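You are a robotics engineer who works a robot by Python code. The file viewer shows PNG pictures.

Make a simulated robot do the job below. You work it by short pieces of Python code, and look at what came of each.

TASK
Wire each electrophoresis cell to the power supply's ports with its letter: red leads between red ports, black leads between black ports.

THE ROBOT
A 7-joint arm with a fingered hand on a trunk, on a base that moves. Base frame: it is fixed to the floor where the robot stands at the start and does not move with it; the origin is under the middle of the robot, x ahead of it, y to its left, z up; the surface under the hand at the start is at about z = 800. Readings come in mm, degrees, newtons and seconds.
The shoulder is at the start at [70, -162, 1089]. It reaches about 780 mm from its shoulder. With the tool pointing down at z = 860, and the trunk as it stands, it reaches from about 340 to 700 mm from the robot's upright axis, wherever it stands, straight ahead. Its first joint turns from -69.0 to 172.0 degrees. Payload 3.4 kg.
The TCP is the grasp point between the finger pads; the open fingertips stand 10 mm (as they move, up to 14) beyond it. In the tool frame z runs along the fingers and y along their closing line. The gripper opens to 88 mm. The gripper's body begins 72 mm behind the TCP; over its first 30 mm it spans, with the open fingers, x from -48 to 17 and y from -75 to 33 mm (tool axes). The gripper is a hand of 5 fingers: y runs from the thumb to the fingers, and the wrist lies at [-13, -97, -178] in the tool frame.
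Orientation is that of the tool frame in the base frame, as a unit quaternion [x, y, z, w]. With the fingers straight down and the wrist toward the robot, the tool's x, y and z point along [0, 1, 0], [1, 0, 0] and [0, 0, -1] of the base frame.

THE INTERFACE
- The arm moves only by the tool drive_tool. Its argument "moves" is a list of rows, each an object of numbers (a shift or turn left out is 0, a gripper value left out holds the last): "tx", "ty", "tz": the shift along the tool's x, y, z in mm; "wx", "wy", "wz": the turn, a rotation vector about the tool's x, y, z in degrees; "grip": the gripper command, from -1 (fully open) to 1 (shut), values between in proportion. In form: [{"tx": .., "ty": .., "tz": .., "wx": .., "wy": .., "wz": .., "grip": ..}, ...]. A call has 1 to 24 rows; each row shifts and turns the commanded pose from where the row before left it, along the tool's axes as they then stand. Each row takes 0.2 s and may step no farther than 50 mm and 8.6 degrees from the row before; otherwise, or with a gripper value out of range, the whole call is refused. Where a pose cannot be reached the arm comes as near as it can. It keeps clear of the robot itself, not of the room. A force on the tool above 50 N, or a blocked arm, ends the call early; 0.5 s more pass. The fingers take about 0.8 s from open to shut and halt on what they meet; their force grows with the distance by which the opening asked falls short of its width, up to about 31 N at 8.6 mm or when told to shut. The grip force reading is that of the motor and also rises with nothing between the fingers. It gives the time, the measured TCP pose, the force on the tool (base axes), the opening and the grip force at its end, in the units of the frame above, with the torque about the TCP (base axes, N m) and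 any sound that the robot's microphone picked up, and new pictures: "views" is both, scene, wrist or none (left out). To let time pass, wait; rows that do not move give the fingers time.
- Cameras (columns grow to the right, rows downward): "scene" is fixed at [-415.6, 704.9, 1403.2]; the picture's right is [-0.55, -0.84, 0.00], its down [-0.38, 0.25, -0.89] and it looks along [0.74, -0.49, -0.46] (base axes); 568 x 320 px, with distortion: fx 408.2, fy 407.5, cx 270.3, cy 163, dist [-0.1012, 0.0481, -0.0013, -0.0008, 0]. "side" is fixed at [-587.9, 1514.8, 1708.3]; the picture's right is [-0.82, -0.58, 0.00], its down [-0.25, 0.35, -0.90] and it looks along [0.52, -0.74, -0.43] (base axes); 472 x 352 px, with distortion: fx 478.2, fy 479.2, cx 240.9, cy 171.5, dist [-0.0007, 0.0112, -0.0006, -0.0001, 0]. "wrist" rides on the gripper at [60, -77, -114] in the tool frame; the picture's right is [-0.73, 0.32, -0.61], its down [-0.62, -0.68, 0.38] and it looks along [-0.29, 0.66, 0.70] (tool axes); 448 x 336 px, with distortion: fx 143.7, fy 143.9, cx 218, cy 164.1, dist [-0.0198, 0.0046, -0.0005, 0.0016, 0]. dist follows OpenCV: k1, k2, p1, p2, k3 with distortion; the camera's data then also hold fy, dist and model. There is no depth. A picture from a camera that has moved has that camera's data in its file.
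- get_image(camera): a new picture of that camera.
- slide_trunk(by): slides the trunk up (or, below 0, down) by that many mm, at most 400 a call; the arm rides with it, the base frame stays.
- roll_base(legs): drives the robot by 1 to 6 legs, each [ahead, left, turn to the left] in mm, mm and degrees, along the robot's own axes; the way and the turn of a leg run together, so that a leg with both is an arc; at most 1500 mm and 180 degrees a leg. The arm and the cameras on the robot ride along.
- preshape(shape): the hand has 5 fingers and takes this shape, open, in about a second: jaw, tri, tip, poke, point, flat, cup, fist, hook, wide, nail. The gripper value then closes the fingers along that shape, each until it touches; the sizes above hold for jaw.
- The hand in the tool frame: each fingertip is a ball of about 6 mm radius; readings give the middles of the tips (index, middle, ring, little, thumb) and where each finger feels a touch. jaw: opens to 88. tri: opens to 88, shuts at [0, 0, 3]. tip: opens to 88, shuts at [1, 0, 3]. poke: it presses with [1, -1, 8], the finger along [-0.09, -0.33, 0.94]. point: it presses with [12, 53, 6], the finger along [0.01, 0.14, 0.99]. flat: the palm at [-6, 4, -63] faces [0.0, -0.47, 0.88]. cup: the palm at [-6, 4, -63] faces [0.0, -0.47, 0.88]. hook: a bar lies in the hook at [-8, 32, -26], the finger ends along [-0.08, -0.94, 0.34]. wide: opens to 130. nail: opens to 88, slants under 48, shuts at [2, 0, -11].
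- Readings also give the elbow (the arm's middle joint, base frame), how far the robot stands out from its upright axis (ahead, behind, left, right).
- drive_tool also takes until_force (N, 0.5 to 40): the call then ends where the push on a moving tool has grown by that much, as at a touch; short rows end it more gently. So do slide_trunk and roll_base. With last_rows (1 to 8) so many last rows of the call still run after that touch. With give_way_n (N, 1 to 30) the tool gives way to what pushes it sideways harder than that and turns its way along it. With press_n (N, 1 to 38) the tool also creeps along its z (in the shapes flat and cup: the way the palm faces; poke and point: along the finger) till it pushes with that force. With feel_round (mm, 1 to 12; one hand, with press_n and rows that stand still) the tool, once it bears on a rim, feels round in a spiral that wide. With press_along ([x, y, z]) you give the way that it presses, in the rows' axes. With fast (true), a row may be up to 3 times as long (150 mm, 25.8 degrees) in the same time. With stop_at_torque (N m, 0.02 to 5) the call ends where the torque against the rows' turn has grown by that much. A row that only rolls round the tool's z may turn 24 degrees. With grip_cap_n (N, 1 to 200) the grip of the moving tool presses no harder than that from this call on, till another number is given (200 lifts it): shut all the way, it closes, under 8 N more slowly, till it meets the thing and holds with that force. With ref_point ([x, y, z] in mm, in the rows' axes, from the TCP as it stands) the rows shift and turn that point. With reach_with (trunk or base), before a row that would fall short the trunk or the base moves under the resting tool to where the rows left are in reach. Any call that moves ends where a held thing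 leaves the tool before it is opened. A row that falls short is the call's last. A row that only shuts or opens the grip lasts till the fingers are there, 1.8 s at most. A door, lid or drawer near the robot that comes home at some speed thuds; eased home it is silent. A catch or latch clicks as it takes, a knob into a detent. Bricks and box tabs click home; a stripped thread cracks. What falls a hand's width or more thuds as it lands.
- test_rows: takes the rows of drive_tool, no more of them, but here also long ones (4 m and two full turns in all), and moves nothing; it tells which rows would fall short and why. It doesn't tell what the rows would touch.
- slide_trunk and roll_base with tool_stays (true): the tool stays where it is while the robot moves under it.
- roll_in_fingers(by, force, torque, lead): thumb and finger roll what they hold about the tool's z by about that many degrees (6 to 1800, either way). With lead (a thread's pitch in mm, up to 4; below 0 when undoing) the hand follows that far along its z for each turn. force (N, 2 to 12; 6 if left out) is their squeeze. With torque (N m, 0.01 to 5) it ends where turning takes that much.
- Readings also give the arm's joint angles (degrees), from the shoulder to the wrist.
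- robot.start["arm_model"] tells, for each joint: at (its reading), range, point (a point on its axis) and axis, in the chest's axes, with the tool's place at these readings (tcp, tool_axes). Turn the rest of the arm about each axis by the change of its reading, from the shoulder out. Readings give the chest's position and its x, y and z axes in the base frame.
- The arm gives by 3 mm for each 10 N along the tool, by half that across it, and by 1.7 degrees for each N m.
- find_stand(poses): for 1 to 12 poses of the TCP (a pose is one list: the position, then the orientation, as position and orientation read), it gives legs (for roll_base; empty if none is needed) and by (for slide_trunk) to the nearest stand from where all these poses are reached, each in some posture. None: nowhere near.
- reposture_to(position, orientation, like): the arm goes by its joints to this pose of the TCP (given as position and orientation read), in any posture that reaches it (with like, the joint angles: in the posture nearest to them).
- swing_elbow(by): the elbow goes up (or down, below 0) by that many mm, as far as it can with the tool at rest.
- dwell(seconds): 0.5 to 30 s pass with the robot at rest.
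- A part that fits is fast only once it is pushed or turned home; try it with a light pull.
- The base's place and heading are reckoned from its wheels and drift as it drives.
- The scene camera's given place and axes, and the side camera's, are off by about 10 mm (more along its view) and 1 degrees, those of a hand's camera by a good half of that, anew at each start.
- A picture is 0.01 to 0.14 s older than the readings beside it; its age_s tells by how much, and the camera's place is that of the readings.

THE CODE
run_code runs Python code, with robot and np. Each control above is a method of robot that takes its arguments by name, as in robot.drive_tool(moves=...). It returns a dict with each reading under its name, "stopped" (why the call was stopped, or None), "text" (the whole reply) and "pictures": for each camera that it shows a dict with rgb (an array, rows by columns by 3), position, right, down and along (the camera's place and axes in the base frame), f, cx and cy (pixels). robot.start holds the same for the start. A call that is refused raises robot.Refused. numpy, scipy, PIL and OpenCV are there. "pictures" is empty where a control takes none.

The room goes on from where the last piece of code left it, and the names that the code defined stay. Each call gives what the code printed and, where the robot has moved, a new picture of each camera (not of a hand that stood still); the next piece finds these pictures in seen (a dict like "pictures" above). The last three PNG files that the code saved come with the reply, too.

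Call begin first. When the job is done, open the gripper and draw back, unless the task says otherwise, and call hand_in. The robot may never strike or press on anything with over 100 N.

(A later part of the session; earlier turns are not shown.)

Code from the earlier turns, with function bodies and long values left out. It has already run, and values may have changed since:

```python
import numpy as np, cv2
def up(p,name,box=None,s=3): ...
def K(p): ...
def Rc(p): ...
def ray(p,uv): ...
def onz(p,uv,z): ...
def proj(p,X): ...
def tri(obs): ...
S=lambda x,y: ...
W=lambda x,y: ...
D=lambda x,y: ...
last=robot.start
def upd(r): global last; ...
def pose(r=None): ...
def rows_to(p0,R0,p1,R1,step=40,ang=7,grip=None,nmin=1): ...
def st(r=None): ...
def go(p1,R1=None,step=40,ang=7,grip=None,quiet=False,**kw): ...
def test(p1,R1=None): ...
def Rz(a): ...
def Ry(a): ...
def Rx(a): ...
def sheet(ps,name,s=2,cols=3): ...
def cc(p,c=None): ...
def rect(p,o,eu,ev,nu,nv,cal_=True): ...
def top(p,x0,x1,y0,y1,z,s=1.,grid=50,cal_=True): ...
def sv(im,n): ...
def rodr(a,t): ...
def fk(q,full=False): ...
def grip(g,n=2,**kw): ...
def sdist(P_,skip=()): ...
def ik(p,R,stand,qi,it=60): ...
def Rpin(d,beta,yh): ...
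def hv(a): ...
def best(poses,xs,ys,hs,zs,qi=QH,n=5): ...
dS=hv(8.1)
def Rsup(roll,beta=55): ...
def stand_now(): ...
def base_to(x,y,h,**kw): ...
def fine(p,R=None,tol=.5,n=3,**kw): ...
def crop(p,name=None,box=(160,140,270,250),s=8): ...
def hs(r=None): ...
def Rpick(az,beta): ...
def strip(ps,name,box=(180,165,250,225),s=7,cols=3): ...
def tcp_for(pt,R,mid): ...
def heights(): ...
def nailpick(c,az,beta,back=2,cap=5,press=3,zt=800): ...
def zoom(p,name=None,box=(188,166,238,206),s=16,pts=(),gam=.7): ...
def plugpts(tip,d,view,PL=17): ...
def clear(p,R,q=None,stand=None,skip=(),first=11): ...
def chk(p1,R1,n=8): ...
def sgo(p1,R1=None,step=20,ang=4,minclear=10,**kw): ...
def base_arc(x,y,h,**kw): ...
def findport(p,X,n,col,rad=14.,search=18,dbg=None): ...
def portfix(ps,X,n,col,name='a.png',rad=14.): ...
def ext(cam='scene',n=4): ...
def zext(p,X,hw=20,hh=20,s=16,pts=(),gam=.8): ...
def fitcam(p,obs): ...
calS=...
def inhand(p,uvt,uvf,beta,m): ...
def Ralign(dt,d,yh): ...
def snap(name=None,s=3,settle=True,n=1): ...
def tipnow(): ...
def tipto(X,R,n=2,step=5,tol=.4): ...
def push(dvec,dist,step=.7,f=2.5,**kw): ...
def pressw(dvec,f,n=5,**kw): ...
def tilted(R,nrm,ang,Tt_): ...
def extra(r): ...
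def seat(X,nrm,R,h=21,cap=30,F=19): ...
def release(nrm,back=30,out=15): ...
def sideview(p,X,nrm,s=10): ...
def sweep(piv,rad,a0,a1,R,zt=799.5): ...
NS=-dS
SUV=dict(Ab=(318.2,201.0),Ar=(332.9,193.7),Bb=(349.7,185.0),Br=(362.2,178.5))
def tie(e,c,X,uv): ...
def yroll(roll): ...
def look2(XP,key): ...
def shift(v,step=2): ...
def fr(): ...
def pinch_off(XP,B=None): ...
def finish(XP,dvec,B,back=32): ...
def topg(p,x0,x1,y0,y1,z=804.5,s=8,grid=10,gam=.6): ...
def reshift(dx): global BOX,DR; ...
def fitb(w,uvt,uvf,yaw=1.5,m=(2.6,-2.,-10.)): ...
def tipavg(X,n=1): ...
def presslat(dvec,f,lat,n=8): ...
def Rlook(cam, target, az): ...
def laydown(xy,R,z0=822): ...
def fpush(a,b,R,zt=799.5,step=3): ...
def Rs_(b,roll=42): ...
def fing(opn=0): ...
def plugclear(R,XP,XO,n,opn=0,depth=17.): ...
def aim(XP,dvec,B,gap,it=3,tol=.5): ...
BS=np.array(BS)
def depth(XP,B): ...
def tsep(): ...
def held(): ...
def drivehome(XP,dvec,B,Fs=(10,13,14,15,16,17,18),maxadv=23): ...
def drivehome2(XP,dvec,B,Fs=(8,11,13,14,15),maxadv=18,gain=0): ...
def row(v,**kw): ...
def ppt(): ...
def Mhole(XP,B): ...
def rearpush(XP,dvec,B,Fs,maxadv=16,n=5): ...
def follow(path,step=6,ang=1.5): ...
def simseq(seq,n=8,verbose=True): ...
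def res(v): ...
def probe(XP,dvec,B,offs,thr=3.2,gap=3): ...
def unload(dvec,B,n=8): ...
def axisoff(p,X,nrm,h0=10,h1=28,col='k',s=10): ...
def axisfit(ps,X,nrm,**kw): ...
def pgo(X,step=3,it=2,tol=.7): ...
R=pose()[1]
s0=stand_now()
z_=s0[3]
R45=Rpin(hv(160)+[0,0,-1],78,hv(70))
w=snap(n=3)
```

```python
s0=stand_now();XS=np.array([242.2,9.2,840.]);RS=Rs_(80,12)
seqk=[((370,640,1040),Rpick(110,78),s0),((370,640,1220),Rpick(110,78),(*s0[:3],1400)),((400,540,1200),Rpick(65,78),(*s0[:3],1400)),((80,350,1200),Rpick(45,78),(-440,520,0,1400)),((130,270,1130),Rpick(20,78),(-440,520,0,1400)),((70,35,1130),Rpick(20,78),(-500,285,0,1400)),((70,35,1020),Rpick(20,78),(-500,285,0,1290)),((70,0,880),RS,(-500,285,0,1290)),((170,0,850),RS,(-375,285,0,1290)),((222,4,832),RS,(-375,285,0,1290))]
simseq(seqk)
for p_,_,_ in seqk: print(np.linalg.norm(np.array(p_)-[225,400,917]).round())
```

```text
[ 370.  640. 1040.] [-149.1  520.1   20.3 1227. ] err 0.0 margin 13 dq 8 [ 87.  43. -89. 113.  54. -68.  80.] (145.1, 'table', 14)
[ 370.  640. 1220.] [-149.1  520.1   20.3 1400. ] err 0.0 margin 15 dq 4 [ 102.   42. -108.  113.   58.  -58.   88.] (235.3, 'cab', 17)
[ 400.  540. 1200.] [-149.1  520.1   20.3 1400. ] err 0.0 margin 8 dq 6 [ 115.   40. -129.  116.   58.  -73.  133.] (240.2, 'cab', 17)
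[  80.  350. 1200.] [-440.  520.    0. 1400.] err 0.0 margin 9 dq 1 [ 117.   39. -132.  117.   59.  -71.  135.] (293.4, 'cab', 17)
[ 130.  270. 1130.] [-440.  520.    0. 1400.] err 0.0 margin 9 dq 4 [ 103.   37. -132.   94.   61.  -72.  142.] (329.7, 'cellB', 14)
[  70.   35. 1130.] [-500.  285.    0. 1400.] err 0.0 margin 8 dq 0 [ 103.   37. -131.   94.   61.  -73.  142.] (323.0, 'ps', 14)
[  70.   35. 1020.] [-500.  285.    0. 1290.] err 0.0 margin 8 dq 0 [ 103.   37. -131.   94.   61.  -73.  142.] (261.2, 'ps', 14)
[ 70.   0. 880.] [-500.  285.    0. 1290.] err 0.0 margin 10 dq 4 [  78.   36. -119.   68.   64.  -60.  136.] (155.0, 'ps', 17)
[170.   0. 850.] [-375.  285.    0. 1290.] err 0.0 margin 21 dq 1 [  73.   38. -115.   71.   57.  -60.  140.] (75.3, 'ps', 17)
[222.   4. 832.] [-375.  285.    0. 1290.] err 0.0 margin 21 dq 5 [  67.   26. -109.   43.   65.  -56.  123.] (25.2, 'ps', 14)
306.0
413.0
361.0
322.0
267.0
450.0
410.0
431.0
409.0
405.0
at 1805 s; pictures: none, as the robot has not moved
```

```python
sgo((400,640,1000),Rpick(110,78),step=10,ang=3);assert held()
upd(robot.slide_trunk(by=180,until_force=4));hs();assert held() and not last['stopped']
sgo((440,530,1180),Rpick(65,78),step=10,ang=3);assert held()
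e2=ext('side',3);up(e2,'a.png',(100,40,330,260),4)
base_arc(-450,520,0,until_force=4);hs();assert held()
e2=ext('side',3);up(e2,'b.png',(150,40,380,260),4);print(stand_now(),pose()[0])
```

```text
at [ 400.   639.5 1002.1] J [ 69.  40. -72. 105.  47. -72.  68.] clear ((140.1, 'table', 14), 15, np.float64(0.0)) w 6.4 gf 7.8
  w 5.8 gf 6.7 tips [[3.3, 7.1, -11.0], [-7.4, -1.8, -48.7], [1.7, -11.8, -10.4]] touch [[2.9, 4.0, -9.9], None, None, None, [1.9, -8.1, -9.7]] F [-0.1, 0.7, -0.1] pos [400.3, 639.3, 1177.8] 
pos [ 441.   529.7 1183.2] F [ 0.4  0.9 -0.1] w 5.7 gf 7.4 J [  89.   47. -102.  107.   46.  -81.  118.] stop None
   err 3.4 mm 0.4 deg
at [ 441.   529.7 1183.2] J [  89.   47. -102.  107.   46.  -81.  118.] clear ((244.9, 'cab', 17), 3, np.float64(0.0)) w 5.7 gf 7.4
base [-449.5, 520.2, -0.5] None tcp [104.1, 322.6, 1182.7] w 4.6
  w 4.6 gf 7.4 tips [[2.6, 7.2, -10.4], [-7.4, -1.8, -48.7], [2.7, -11.9, -11.3]] touch [[3.5, 3.6, -10.4], None, None, None, [1.9, -7.2, -9.8]] F [0.4, 0.6, -0.7] pos [104.1, 322.6, 1182.7] 
(-449.5, 520.2, -0.5, 1420.4) [ 104.1  322.6 1182.7]
at 1832 s; pictures: scene, wrist, side, a.png, b.png
```

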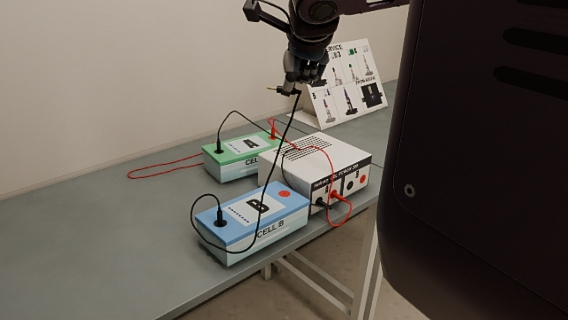

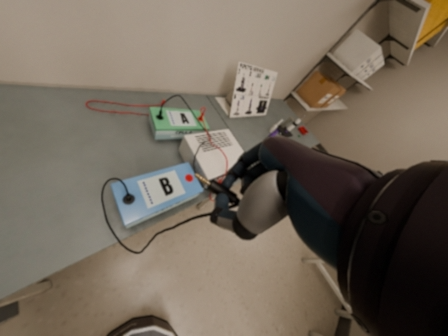

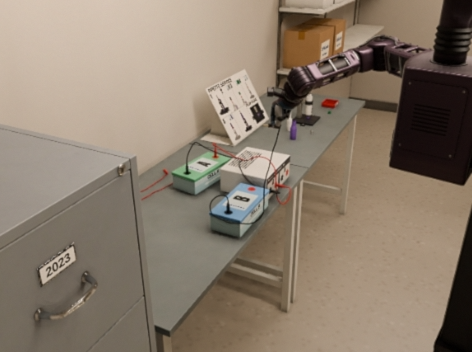

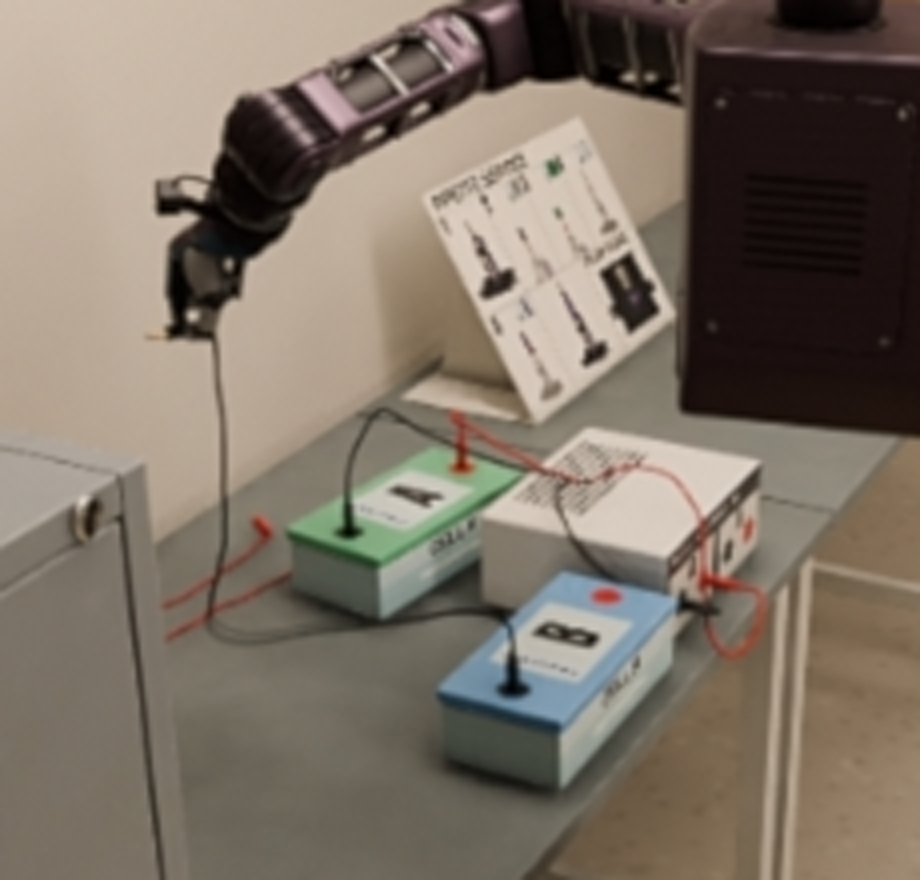

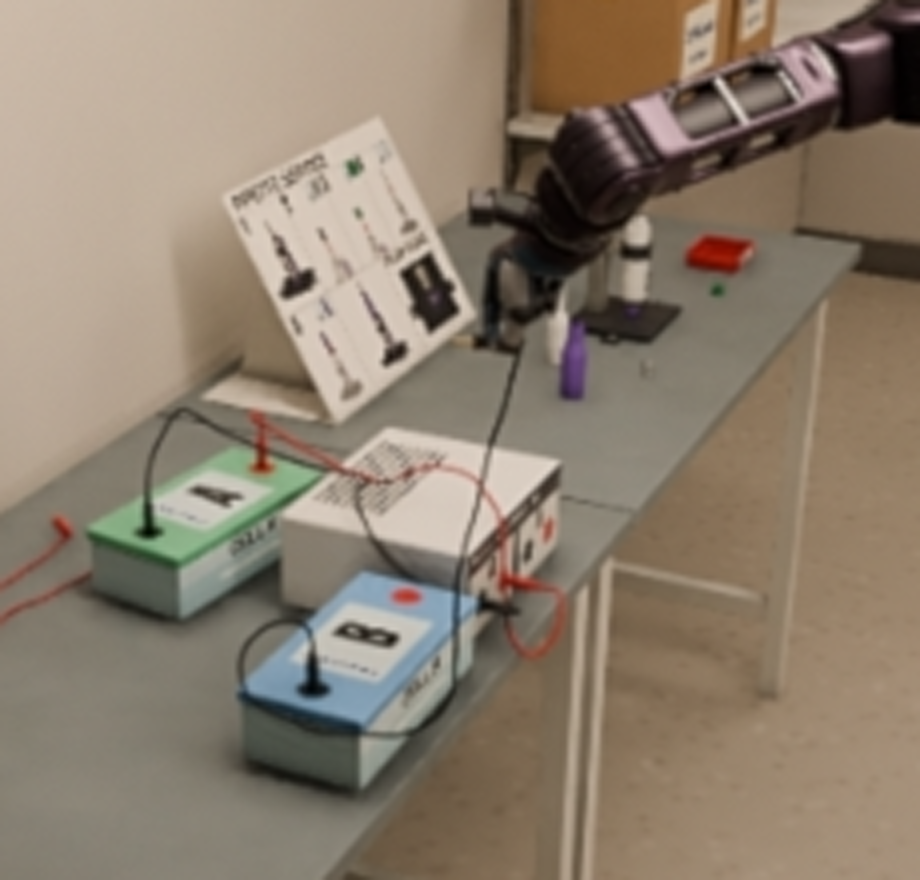

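```python
sgo((170,240,1180),Rpick(22,78),step=8,ang=3,until_force=3);assert held()
base_arc(-520,400,0,until_force=3);hs();assert held()
e2=ext('side',3);up(e2,'a.png',(170,60,380,260),4)
e=ext(n=3);up(e,'b.png',(170,60,420,280),4)
```

```text
at [ 169.4  240.  1179.1] J [  88.   40. -103.   79.   52.  -80.  119.] clear ((357.4, 'ps', 14), 3, np.float64(0.0)) w 5.5 gf 7.6
base [-522.2, 400.6, 0.3] None tcp [99.8, 127.5, 1179.5] w 5.0
  w 5.0 gf 7.0 tips [[4.0, 7.1, -10.2], [-7.4, -1.8, -48.7], [3.2, -10.6, -11.4]] touch [[4.2, 4.6, -9.2], None, None, None, [3.4, -7.7, -10.2]] F [0.1, 0.2, -0.1] pos [99.8, 127.5, 1179.5]
at 1840 s; pictures: scene, wrist, side, a.png, b.png
```

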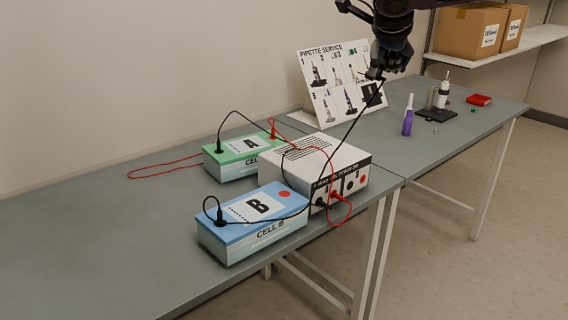

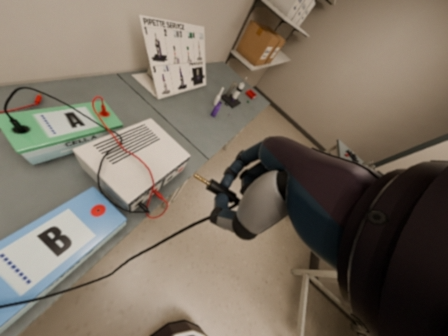

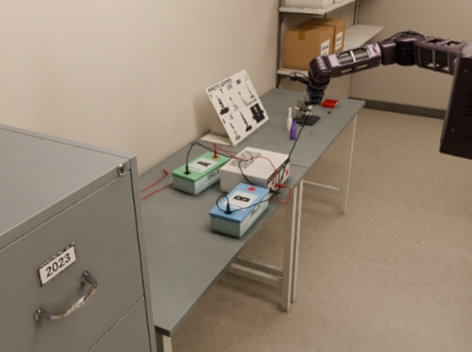

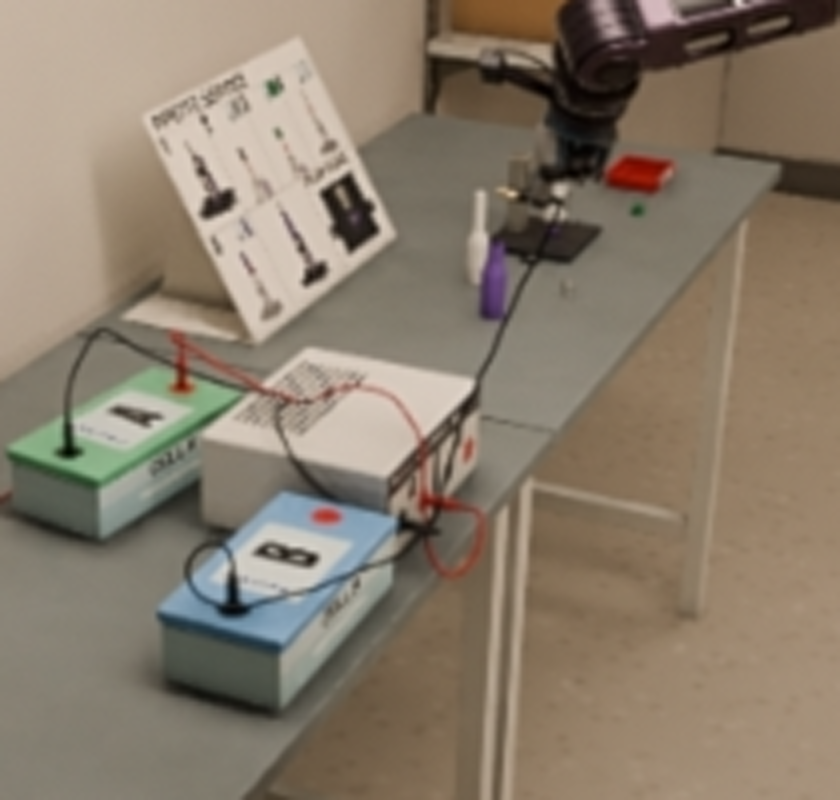

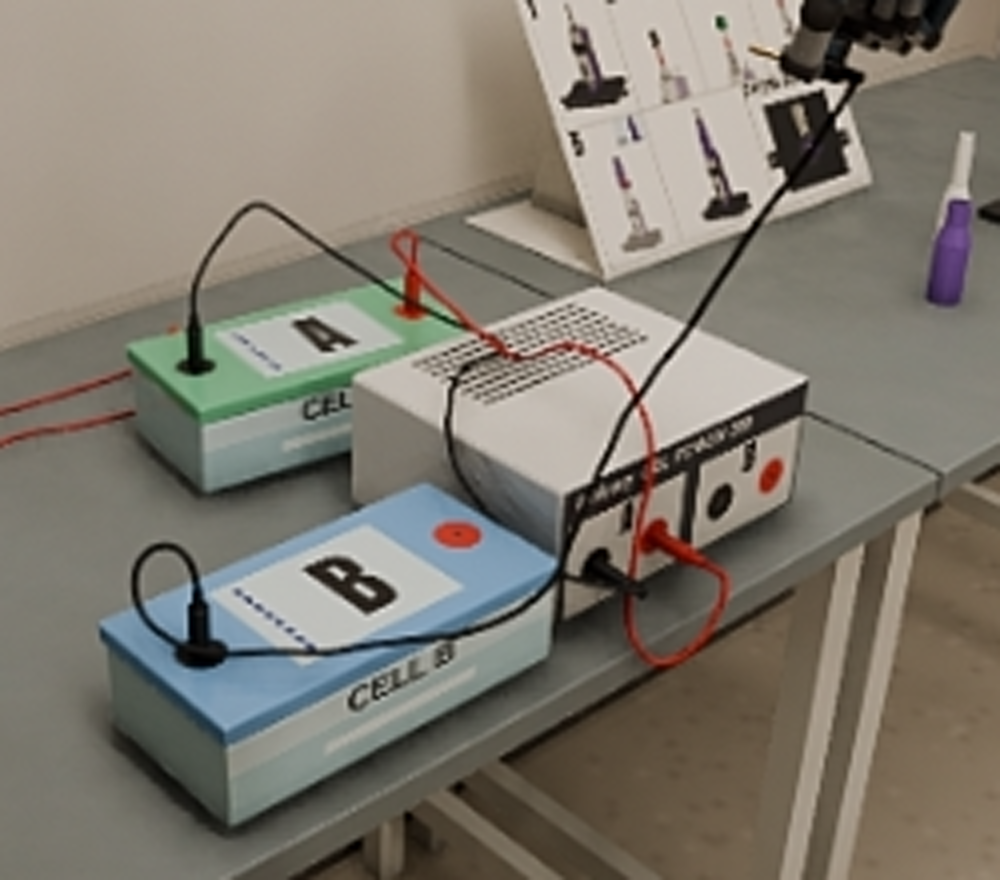

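```python
upd(robot.slide_trunk(by=1290-stand_now()[3],until_force=3));hs();assert held() and not last['stopped']
base_arc(-480,320,0,until_force=3);hs();assert held()
sgo((135,30,930),Rs_(80,6),step=8,ang=3,until_force=3);assert held()
base_arc(-400,285,0,tool_stays=True);hs()
e2=ext('side',3);up(e2,'a.png',(170,100,380,260),5)
e=ext(n=3);up(e,'b.png',(170,100,420,280),4)
w=snap(n=3);up(w,'c.png',None,3)
```

```text
w 5.0 gf 7.4 tips [[4.0, 7.1, -10.2], [-7.4, -1.8, -48.7], [3.2, -10.6, -11.4]] touch [[3.5, 3.5, -10.0], None, None, None, [3.1, -8.1, -9.8]] F [0.3, 0.2, 0.1] pos [98.5, 127.0, 1040.8] 
base [-479.7, 321.4, -0.1] None tcp [141.7, 42.9, 1040.1] w 4.9
  w 4.9 gf 7.5 tips [[4.0, 7.1, -10.2], [-7.4, -1.8, -48.7], [4.1, -12.1, -11.1]] touch [[4.3, 2.5, -9.3], None, None, None, [4.1, -8.5, -9.5]] F [-0.4, 0.0, 0.0] pos [141.7, 42.9, 1040.1] 
at [134.   29.5 932.4] J [  80.   31. -113.   60.   62.  -69.  128.] clear ((149.7, 'ps', 14), 5, np.float64(0.0)) w 5.3 gf 7.1
base [-399.3, 282.0, 0.4] None tcp [135.3, 28.7, 932.8] w 5.0
  w 5.0 gf 6.7 tips [[2.8, 6.7, -9.4], [-7.4, -1.8, -48.7], [2.7, -11.7, -12.1]] touch [[2.6, 3.0, -10.2], None, None, None, [3.2, -7.7, -10.9]] F [-1.1, -0.7, 0.6] pos [135.3, 28.7, 932.8]
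at 1860 s; pictures: scene, wrist, side, a.png, b.png, c.png
```

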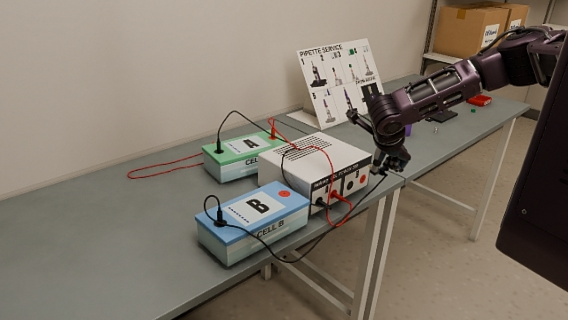

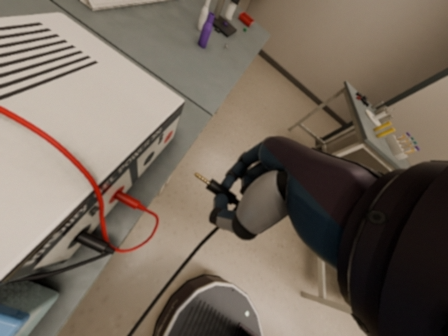

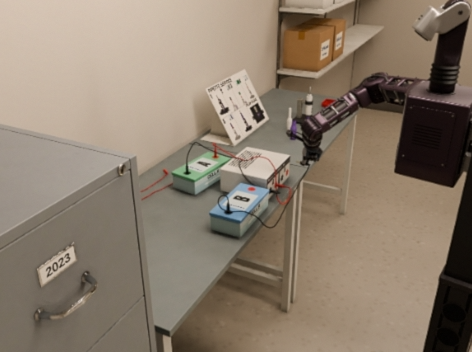

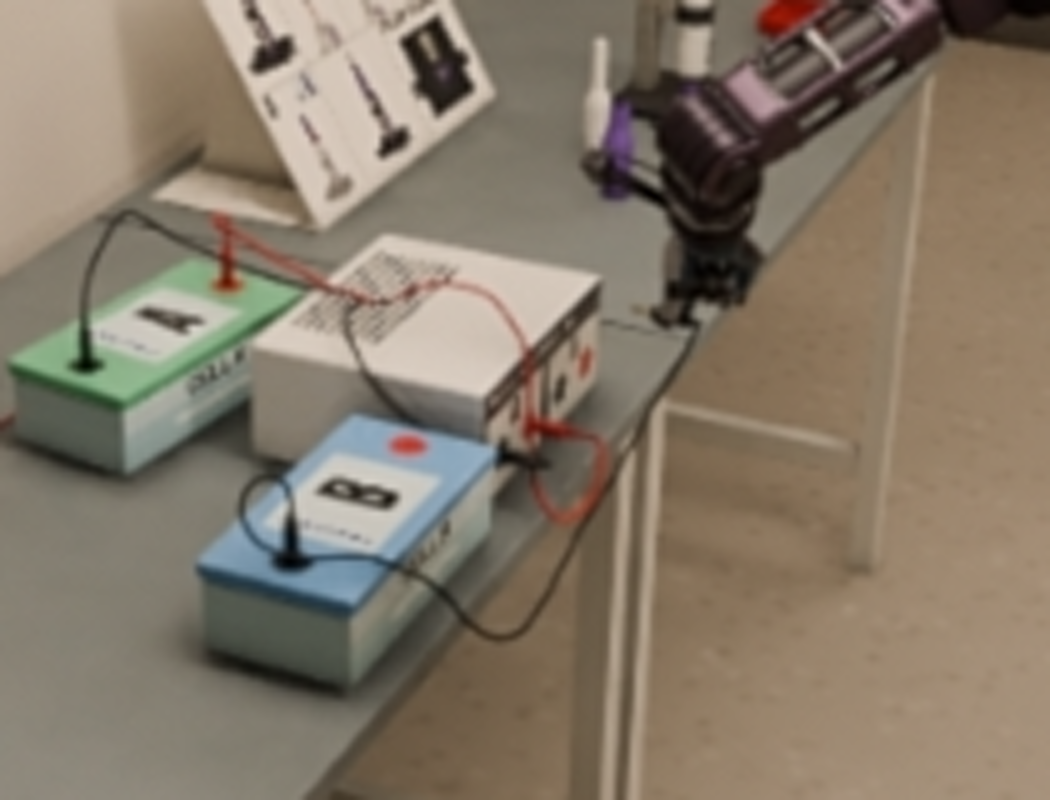

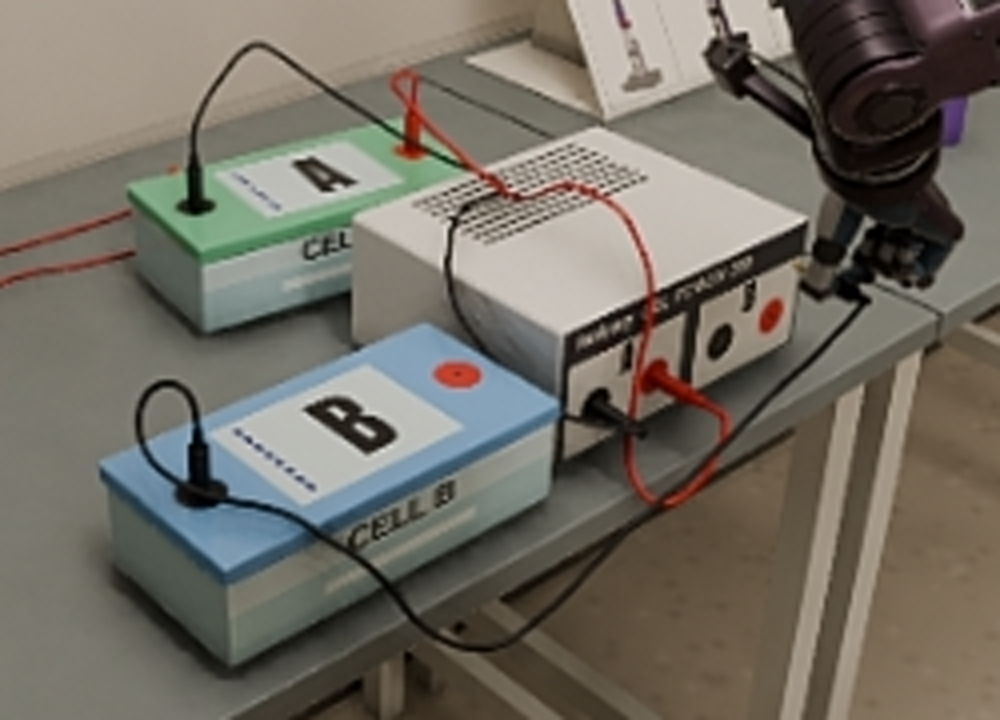

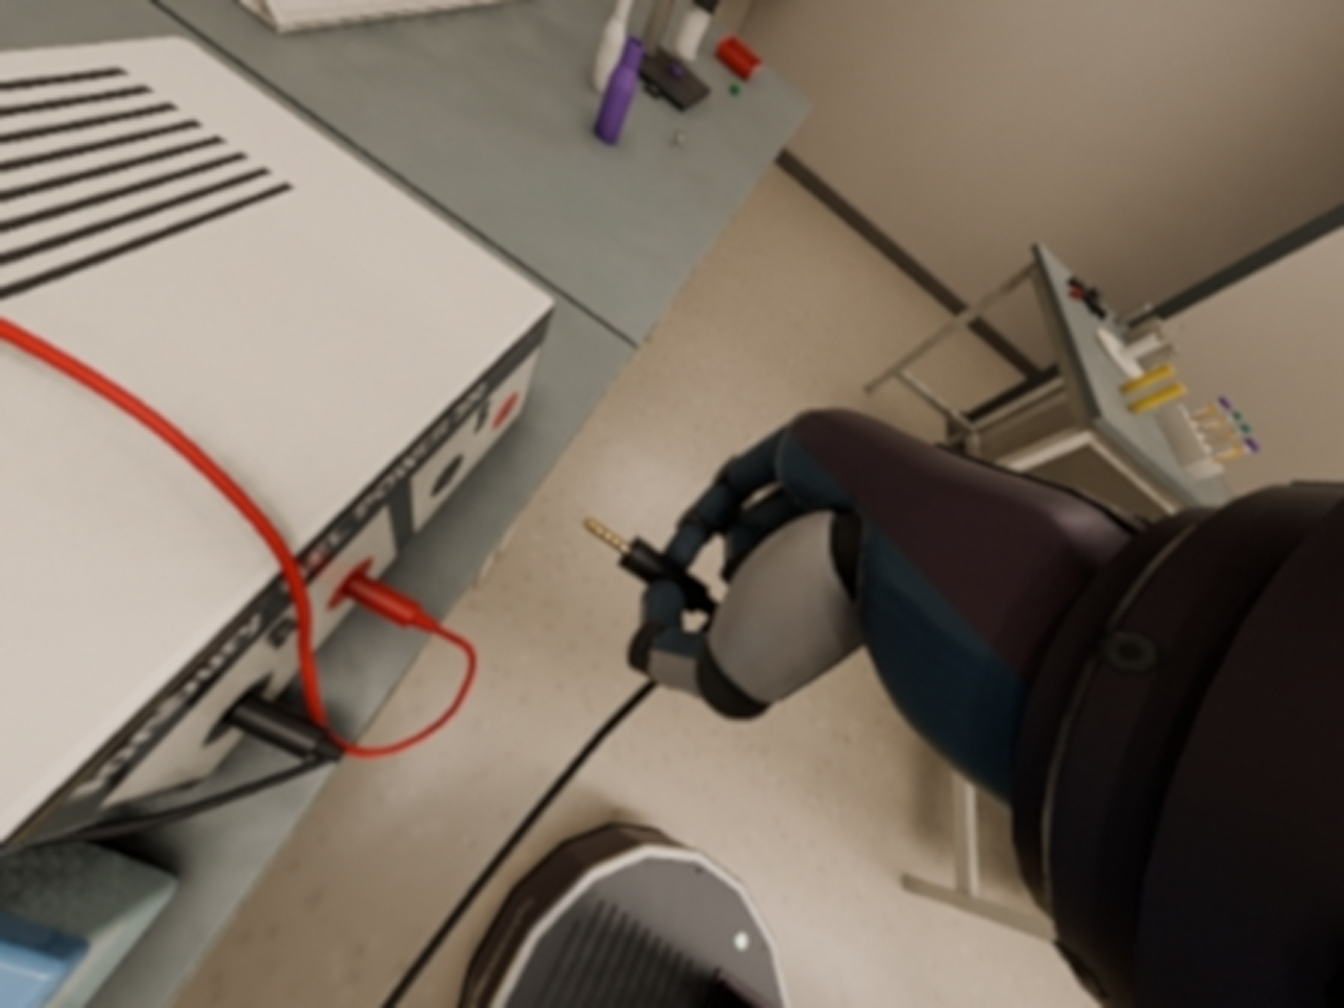

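```python
RS=Rs_(80,6);ps=[]
for p_ in [(125,20,850),(115,-15,835),(150,-5,832)]:
    sgo(p_,RS,step=8,until_force=3);ps.append(snap(n=3))
XS=portfix(ps,[242.5,9.2,840],NS,'k');hs()
zoom(ps[-1],'b.png',box=(178,160,248,215),s=14)
e=ext(n=8);zoom(e,'c.png',(340,170,400,215),16)
```

```text
at [124.6  20.6 849. ] J [  72.   35. -118.   78.   50.  -68.  152.] clear ((89.1, 'ps', 17), 6, np.float64(0.0)) w 4.9 gf 7.7
at [114.2 -14.6 835.7] J [  70.   39. -118.   76.   48.  -65.  150.] clear ((88.3, 'ps', 17), 13, np.float64(0.0)) w 4.9 gf 7.9
at [151.6  -4.8 830.4] J [  70.   32. -118.   64.   54.  -61.  144.] clear ((61.9, 'ps', 17), 17, np.float64(0.0)) w 4.9 gf 7.3
  on plane [242.1  11.7 837.1] r 13.1 n 90 res 0.12
  on plane [241.8  14.3 840.2] r 13.0 n 90 res 0.08
  on plane [242.   12.6 838.4] r 13.1 n 90 res 0.11
  triangulated [239.2  15.1 843.5] [0.7 0.4 0.6]
  w 4.9 gf 7.0 tips [[2.8, 6.7, -9.4], [-7.4, -1.8, -48.7], [2.8, -12.0, -11.2]] touch [[2.8, 3.0, -10.2], None, None, None, [2.6, -8.4, -9.8]] F [0.27, -0.18, -0.13] pos [151.6, -4.7, 830.3]
at 1869 s; pictures: scene, wrist, side, a.png, b.png, c.png
```

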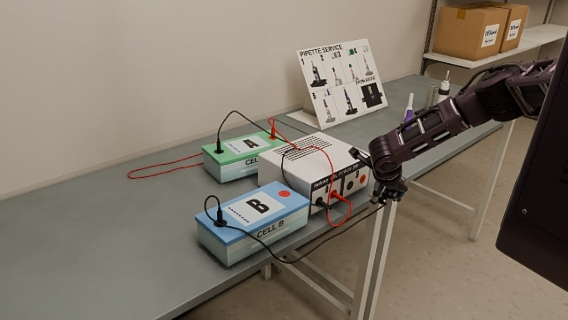

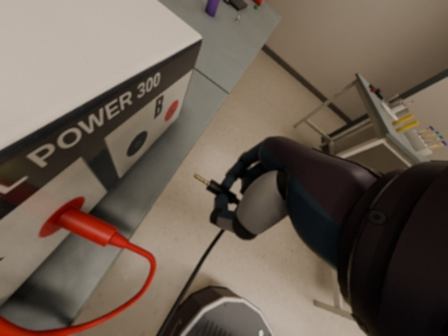

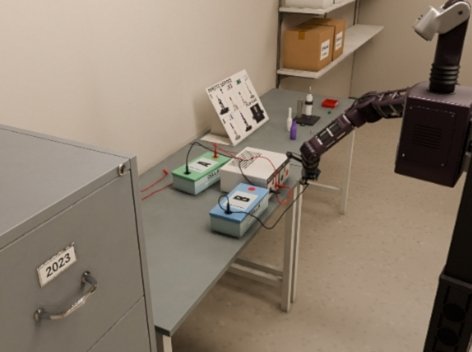

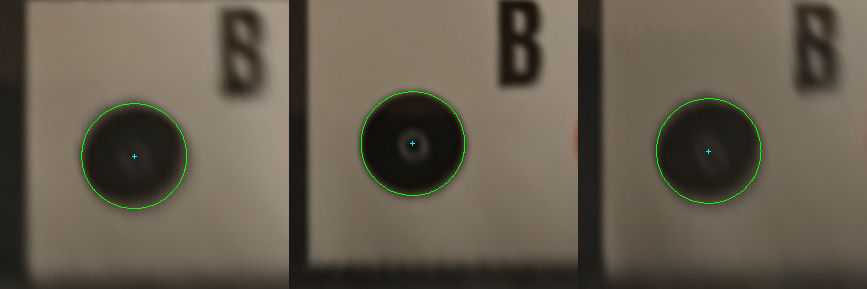

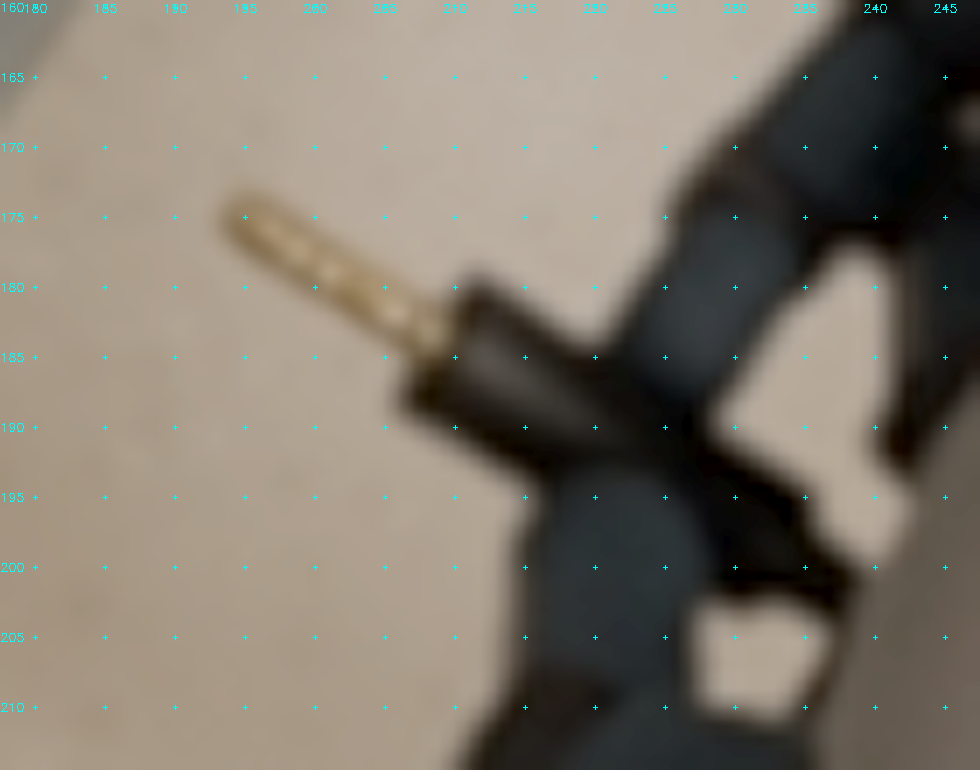

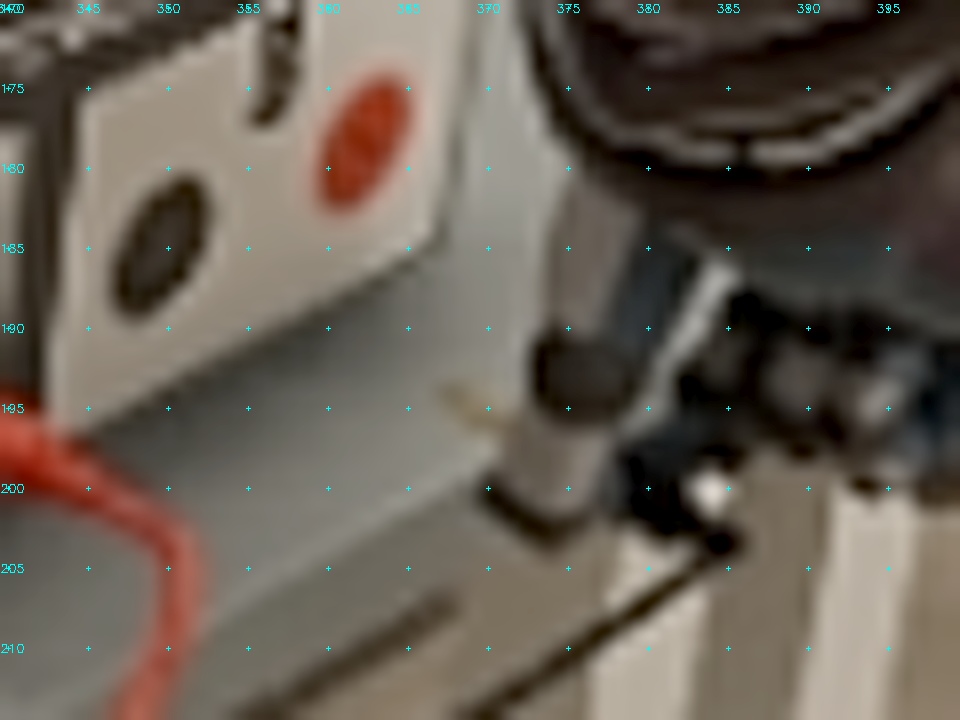

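```python
pp=[onz(cc(p),findport(p,XS,NS,'k')[1],840.5) for p in ps];print(np.array(pp))
XP=np.mean(pp,0);w=ps[-1]
T0,d0,b0=fitb(w,(193.4,174.3),(208.8,184.0))
qs=tie(e,calS,XP,SUV['Bb']);Tw,er=tri([(cc(w),(193.4,174.3)),(qs,(366.8,193.6))]);T1=w['R'].T@(Tw-w['tcp']);print('tri tip',T1,er)
for y_ in (-2,0,1.5,4): fitb(w,(193.4,174.3),(208.8,184.0),y_)
```

```text
[[240.1  13.6 840.5]
 [241.6  14.4 840.5]
 [241.1  13.5 840.5]]
beta 78.5 [37.2 -3.3 -1.5] {'yaw': 1.4, 'pin': 17.5, 'front': 18.1, 'off': -2.5}
tri tip [37.4 -3.4 -1. ] [0.5 0.5]
beta 83.5 [38.  -5.3 -4.6] {'yaw': -1.8, 'pin': 17.4, 'front': 18.5, 'off': -2.5}
beta 80.5 [37.6 -4.1 -2.7] {'yaw': 0.1, 'pin': 17.4, 'front': 18.2, 'off': -2.5}
beta 78.5 [37.2 -3.3 -1.5] {'yaw': 1.4, 'pin': 17.5, 'front': 18.1, 'off': -2.5}
beta 74.5 [36.6 -1.6  0.9] {'yaw': 4.0, 'pin': 17.7, 'front': 17.9, 'off': -2.5}
at 1869 s; pictures: none, as the robot has not moved
```

```python
Tt=np.array([37.3,-3.4,-1.2]);dt=d0
RS=Ralign(dt,dS,yroll(6))
sgo(XP-dS*22-RS@Tt,RS,step=6,ang=2,until_force=3);aim(XP,dS,BS,20)
w,qs=look2(XP,'Bb');hs()
Xc,uv,r_,ne,me=findport(w,XP,NS,'k');print(BS@(Xc-XP),r_,ne)
```

```text
at [183.6   1.  831.5] J [  68.   27. -116.   54.   55.  -58.  138.] clear ((49.7, 'ps', 17), 20, np.float64(0.0)) w 4.9 gf 6.9
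tip [-18.8  -0.1   0.8]
tip-port (along,right,up) [-18.9  -1.6  -0.2] pred [[193.1147566137575, 174.49584516703038], [176.8845029663085, 162.3319998710136]] [[354.8346103400463, 188.1387464347525]]
  w 4.8 gf 6.9 tips [[2.8, 6.7, -9.4], [-7.4, -1.8, -48.7], [1.5, -11.8, -10.1]] touch [[3.3, 4.2, -9.8], None, None, None, [1.6, -7.8, -9.7]] F [-0.23, 0.21, 0.37] pos [187.0, 2.8, 832.2] 
[-0.  -4.2  6.5] 13.23083755723794 90
at 1875 s; pictures: scene, wrist, side, a.png
```

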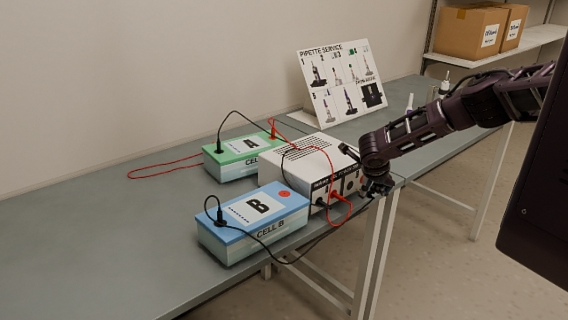

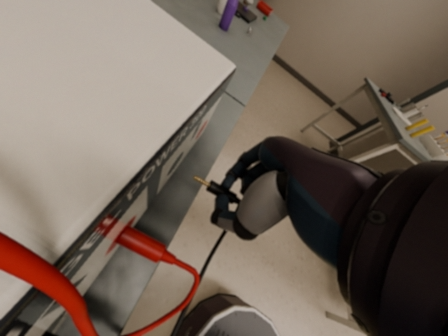

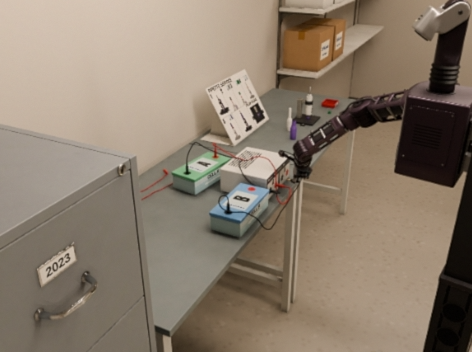

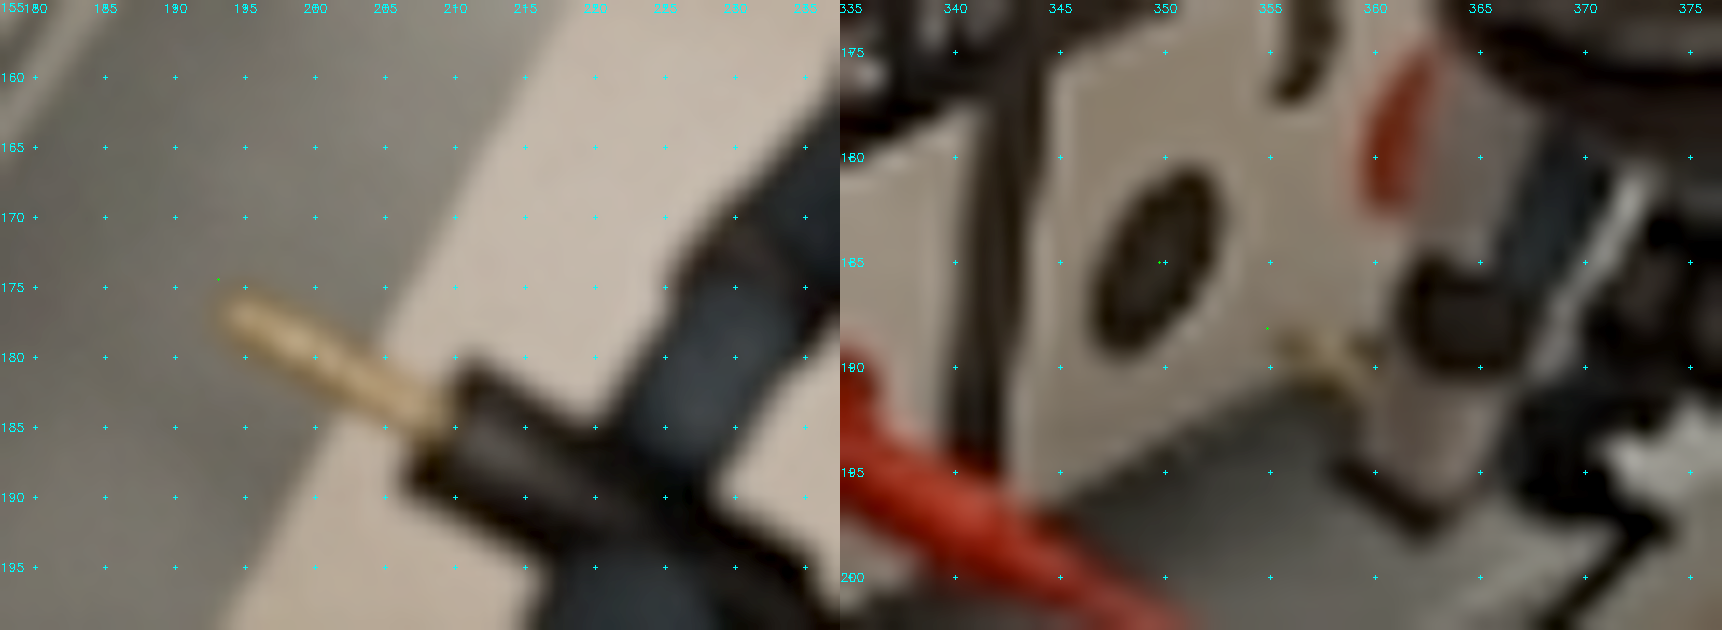

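```python
Xt=portfix(ps+[w],XP,NS,'k',name=None);print(BS@(Xt-XP))
XP=(XP+Xt)/2
qs=tie(qs,np.zeros(6),XP,SUV['Bb'])
Tw,er=tri([(cc(w),(193.0,176.2)),(qs,(355.1,188.5))]);T1=w['R'].T@(Tw-w['tcp']);print('tri tip',T1,er)
T0,d0,b0=fitb(w,(193.0,176.2),(208.8,185.0))
Tt=(T0+T1)/2
aim(XP,dS,BS,5)
r=push(dS,13,.6,2);print(r['stopped'],depth(XP,BS),BS@np.array(last['mean force']));hs()
w,qs=look2(XP,'Bb')
```

```text
on plane [241.1  12.7 838.9] r 13.0 n 90 res 0.11
  on plane [240.8  14.7 841.6] r 12.8 n 90 res 0.08
  on plane [241.   13.6 840.7] r 12.9 n 90 res 0.10
  on plane [240.3  18.  847. ] r 13.2 n 90 res 0.41
  triangulated [241.4  13.7 839.8] [1.  0.7 0.5 0.8]
[ 0.5  0.1 -0.7]
tri tip [36.2 -4.3 -0.7] [0.4 0.4]
beta 73.0 [35.8 -3.2  1.5] {'yaw': 1.4, 'pin': 17.6, 'front': 17.6, 'off': -2.4}
tip [-3.9 -0.8  1. ]
stopped in row 10: the force on the tool changed by as much as was asked; the commanded pose now lies on the row's line, as far along as the tool got [ 1.3 -0.3  2.1] [-0.4  0.1 -0.2]
  w 5.2 gf 7.3 tips [[3.7, 7.4, -9.5], [-7.4, -1.8, -48.7], [3.3, -12.0, -10.3]] touch [[2.5, 4.2, -10.2], None, None, None, [3.1, -7.7, -9.1]] F [-0.37, -0.13, -0.18] pos [208.4, 5.6, 834.8] 
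tip-port (along,right,up) [ 0.5 -0.6  2.1] pred [[193.19251355621242, 176.13455863642224], [193.32324086022254, 176.70892473970218]] [[349.5183396629214, 184.36132629229468]]
at 1885 s; pictures: scene, wrist, side, a.png
```

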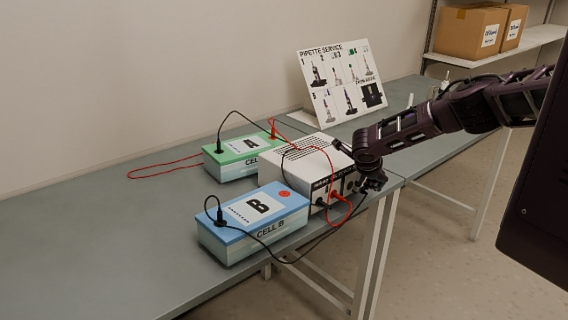

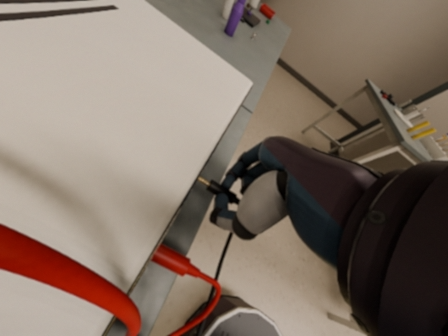

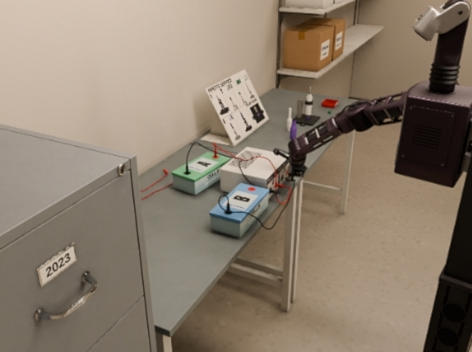

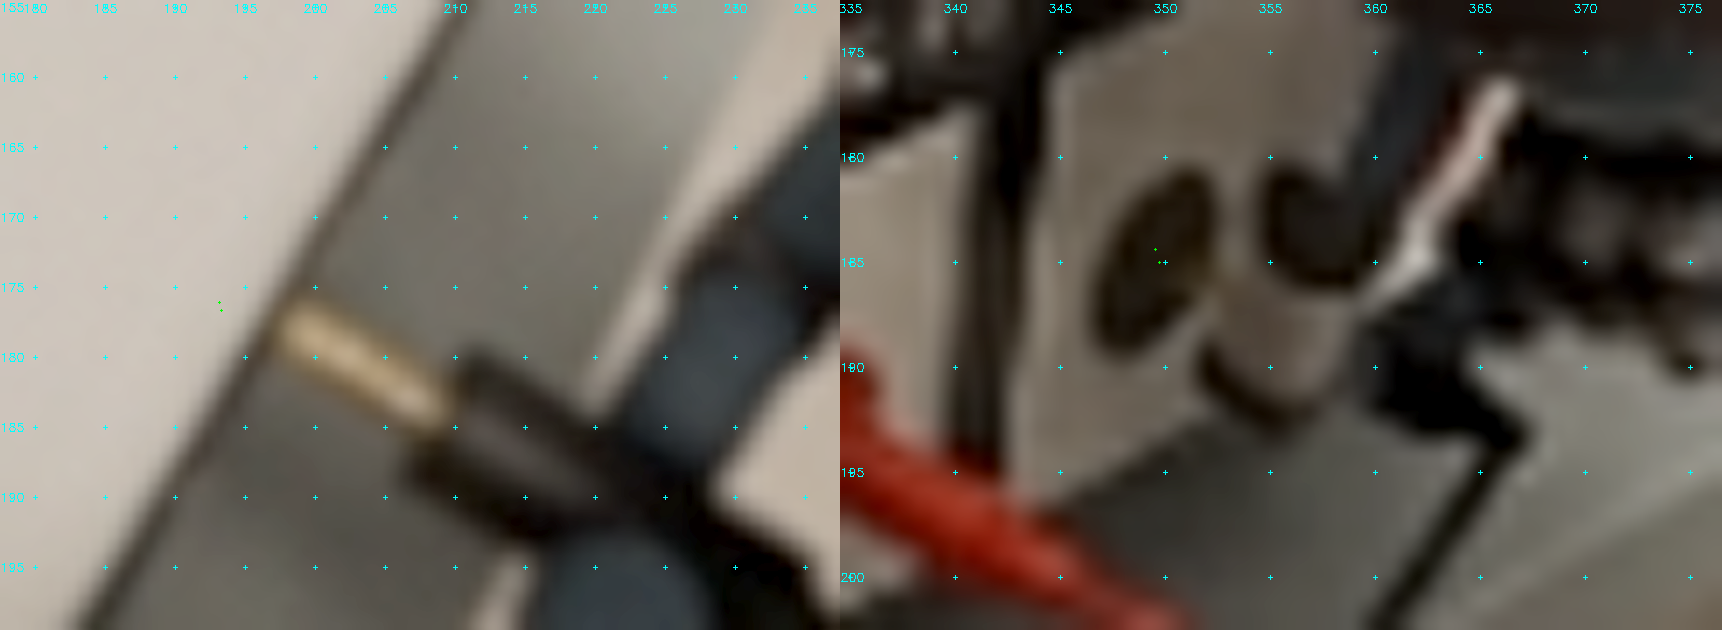

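```python
lg=probe(XP,dS,BS,[(0,-.8),(.8,-2),(-1,-.5)],thr=3.2)
w,qs=look2(XP,'Bb');hs()
```

```text
tip [-3.1 -2.7  0.1]
probe (0, -0.8) -> [ 5.3 -2.6 -0.6] F [-2.2  1.1 -0.2] w 5.0
tip-port (along,right,up) [ 5.5 -3.6  0.2] pred [[193.1953841973006, 176.13732334825778], [199.68052775366024, 176.37025632756928]] [[347.2705446038433, 184.57659404224285]]
  w 5.0 gf 7.3 tips [[3.0, 8.0, -9.7], [-7.4, -1.8, -48.7], [2.6, -12.1, -11.7]] touch [[2.7, 3.7, -9.4], None, None, None, [1.6, -8.6, -10.8]] F [-1.33, -0.62, -0.32] pos [211.7, 9.9, 832.0]
at 1895 s; pictures: scene, wrist, side, a.png
```

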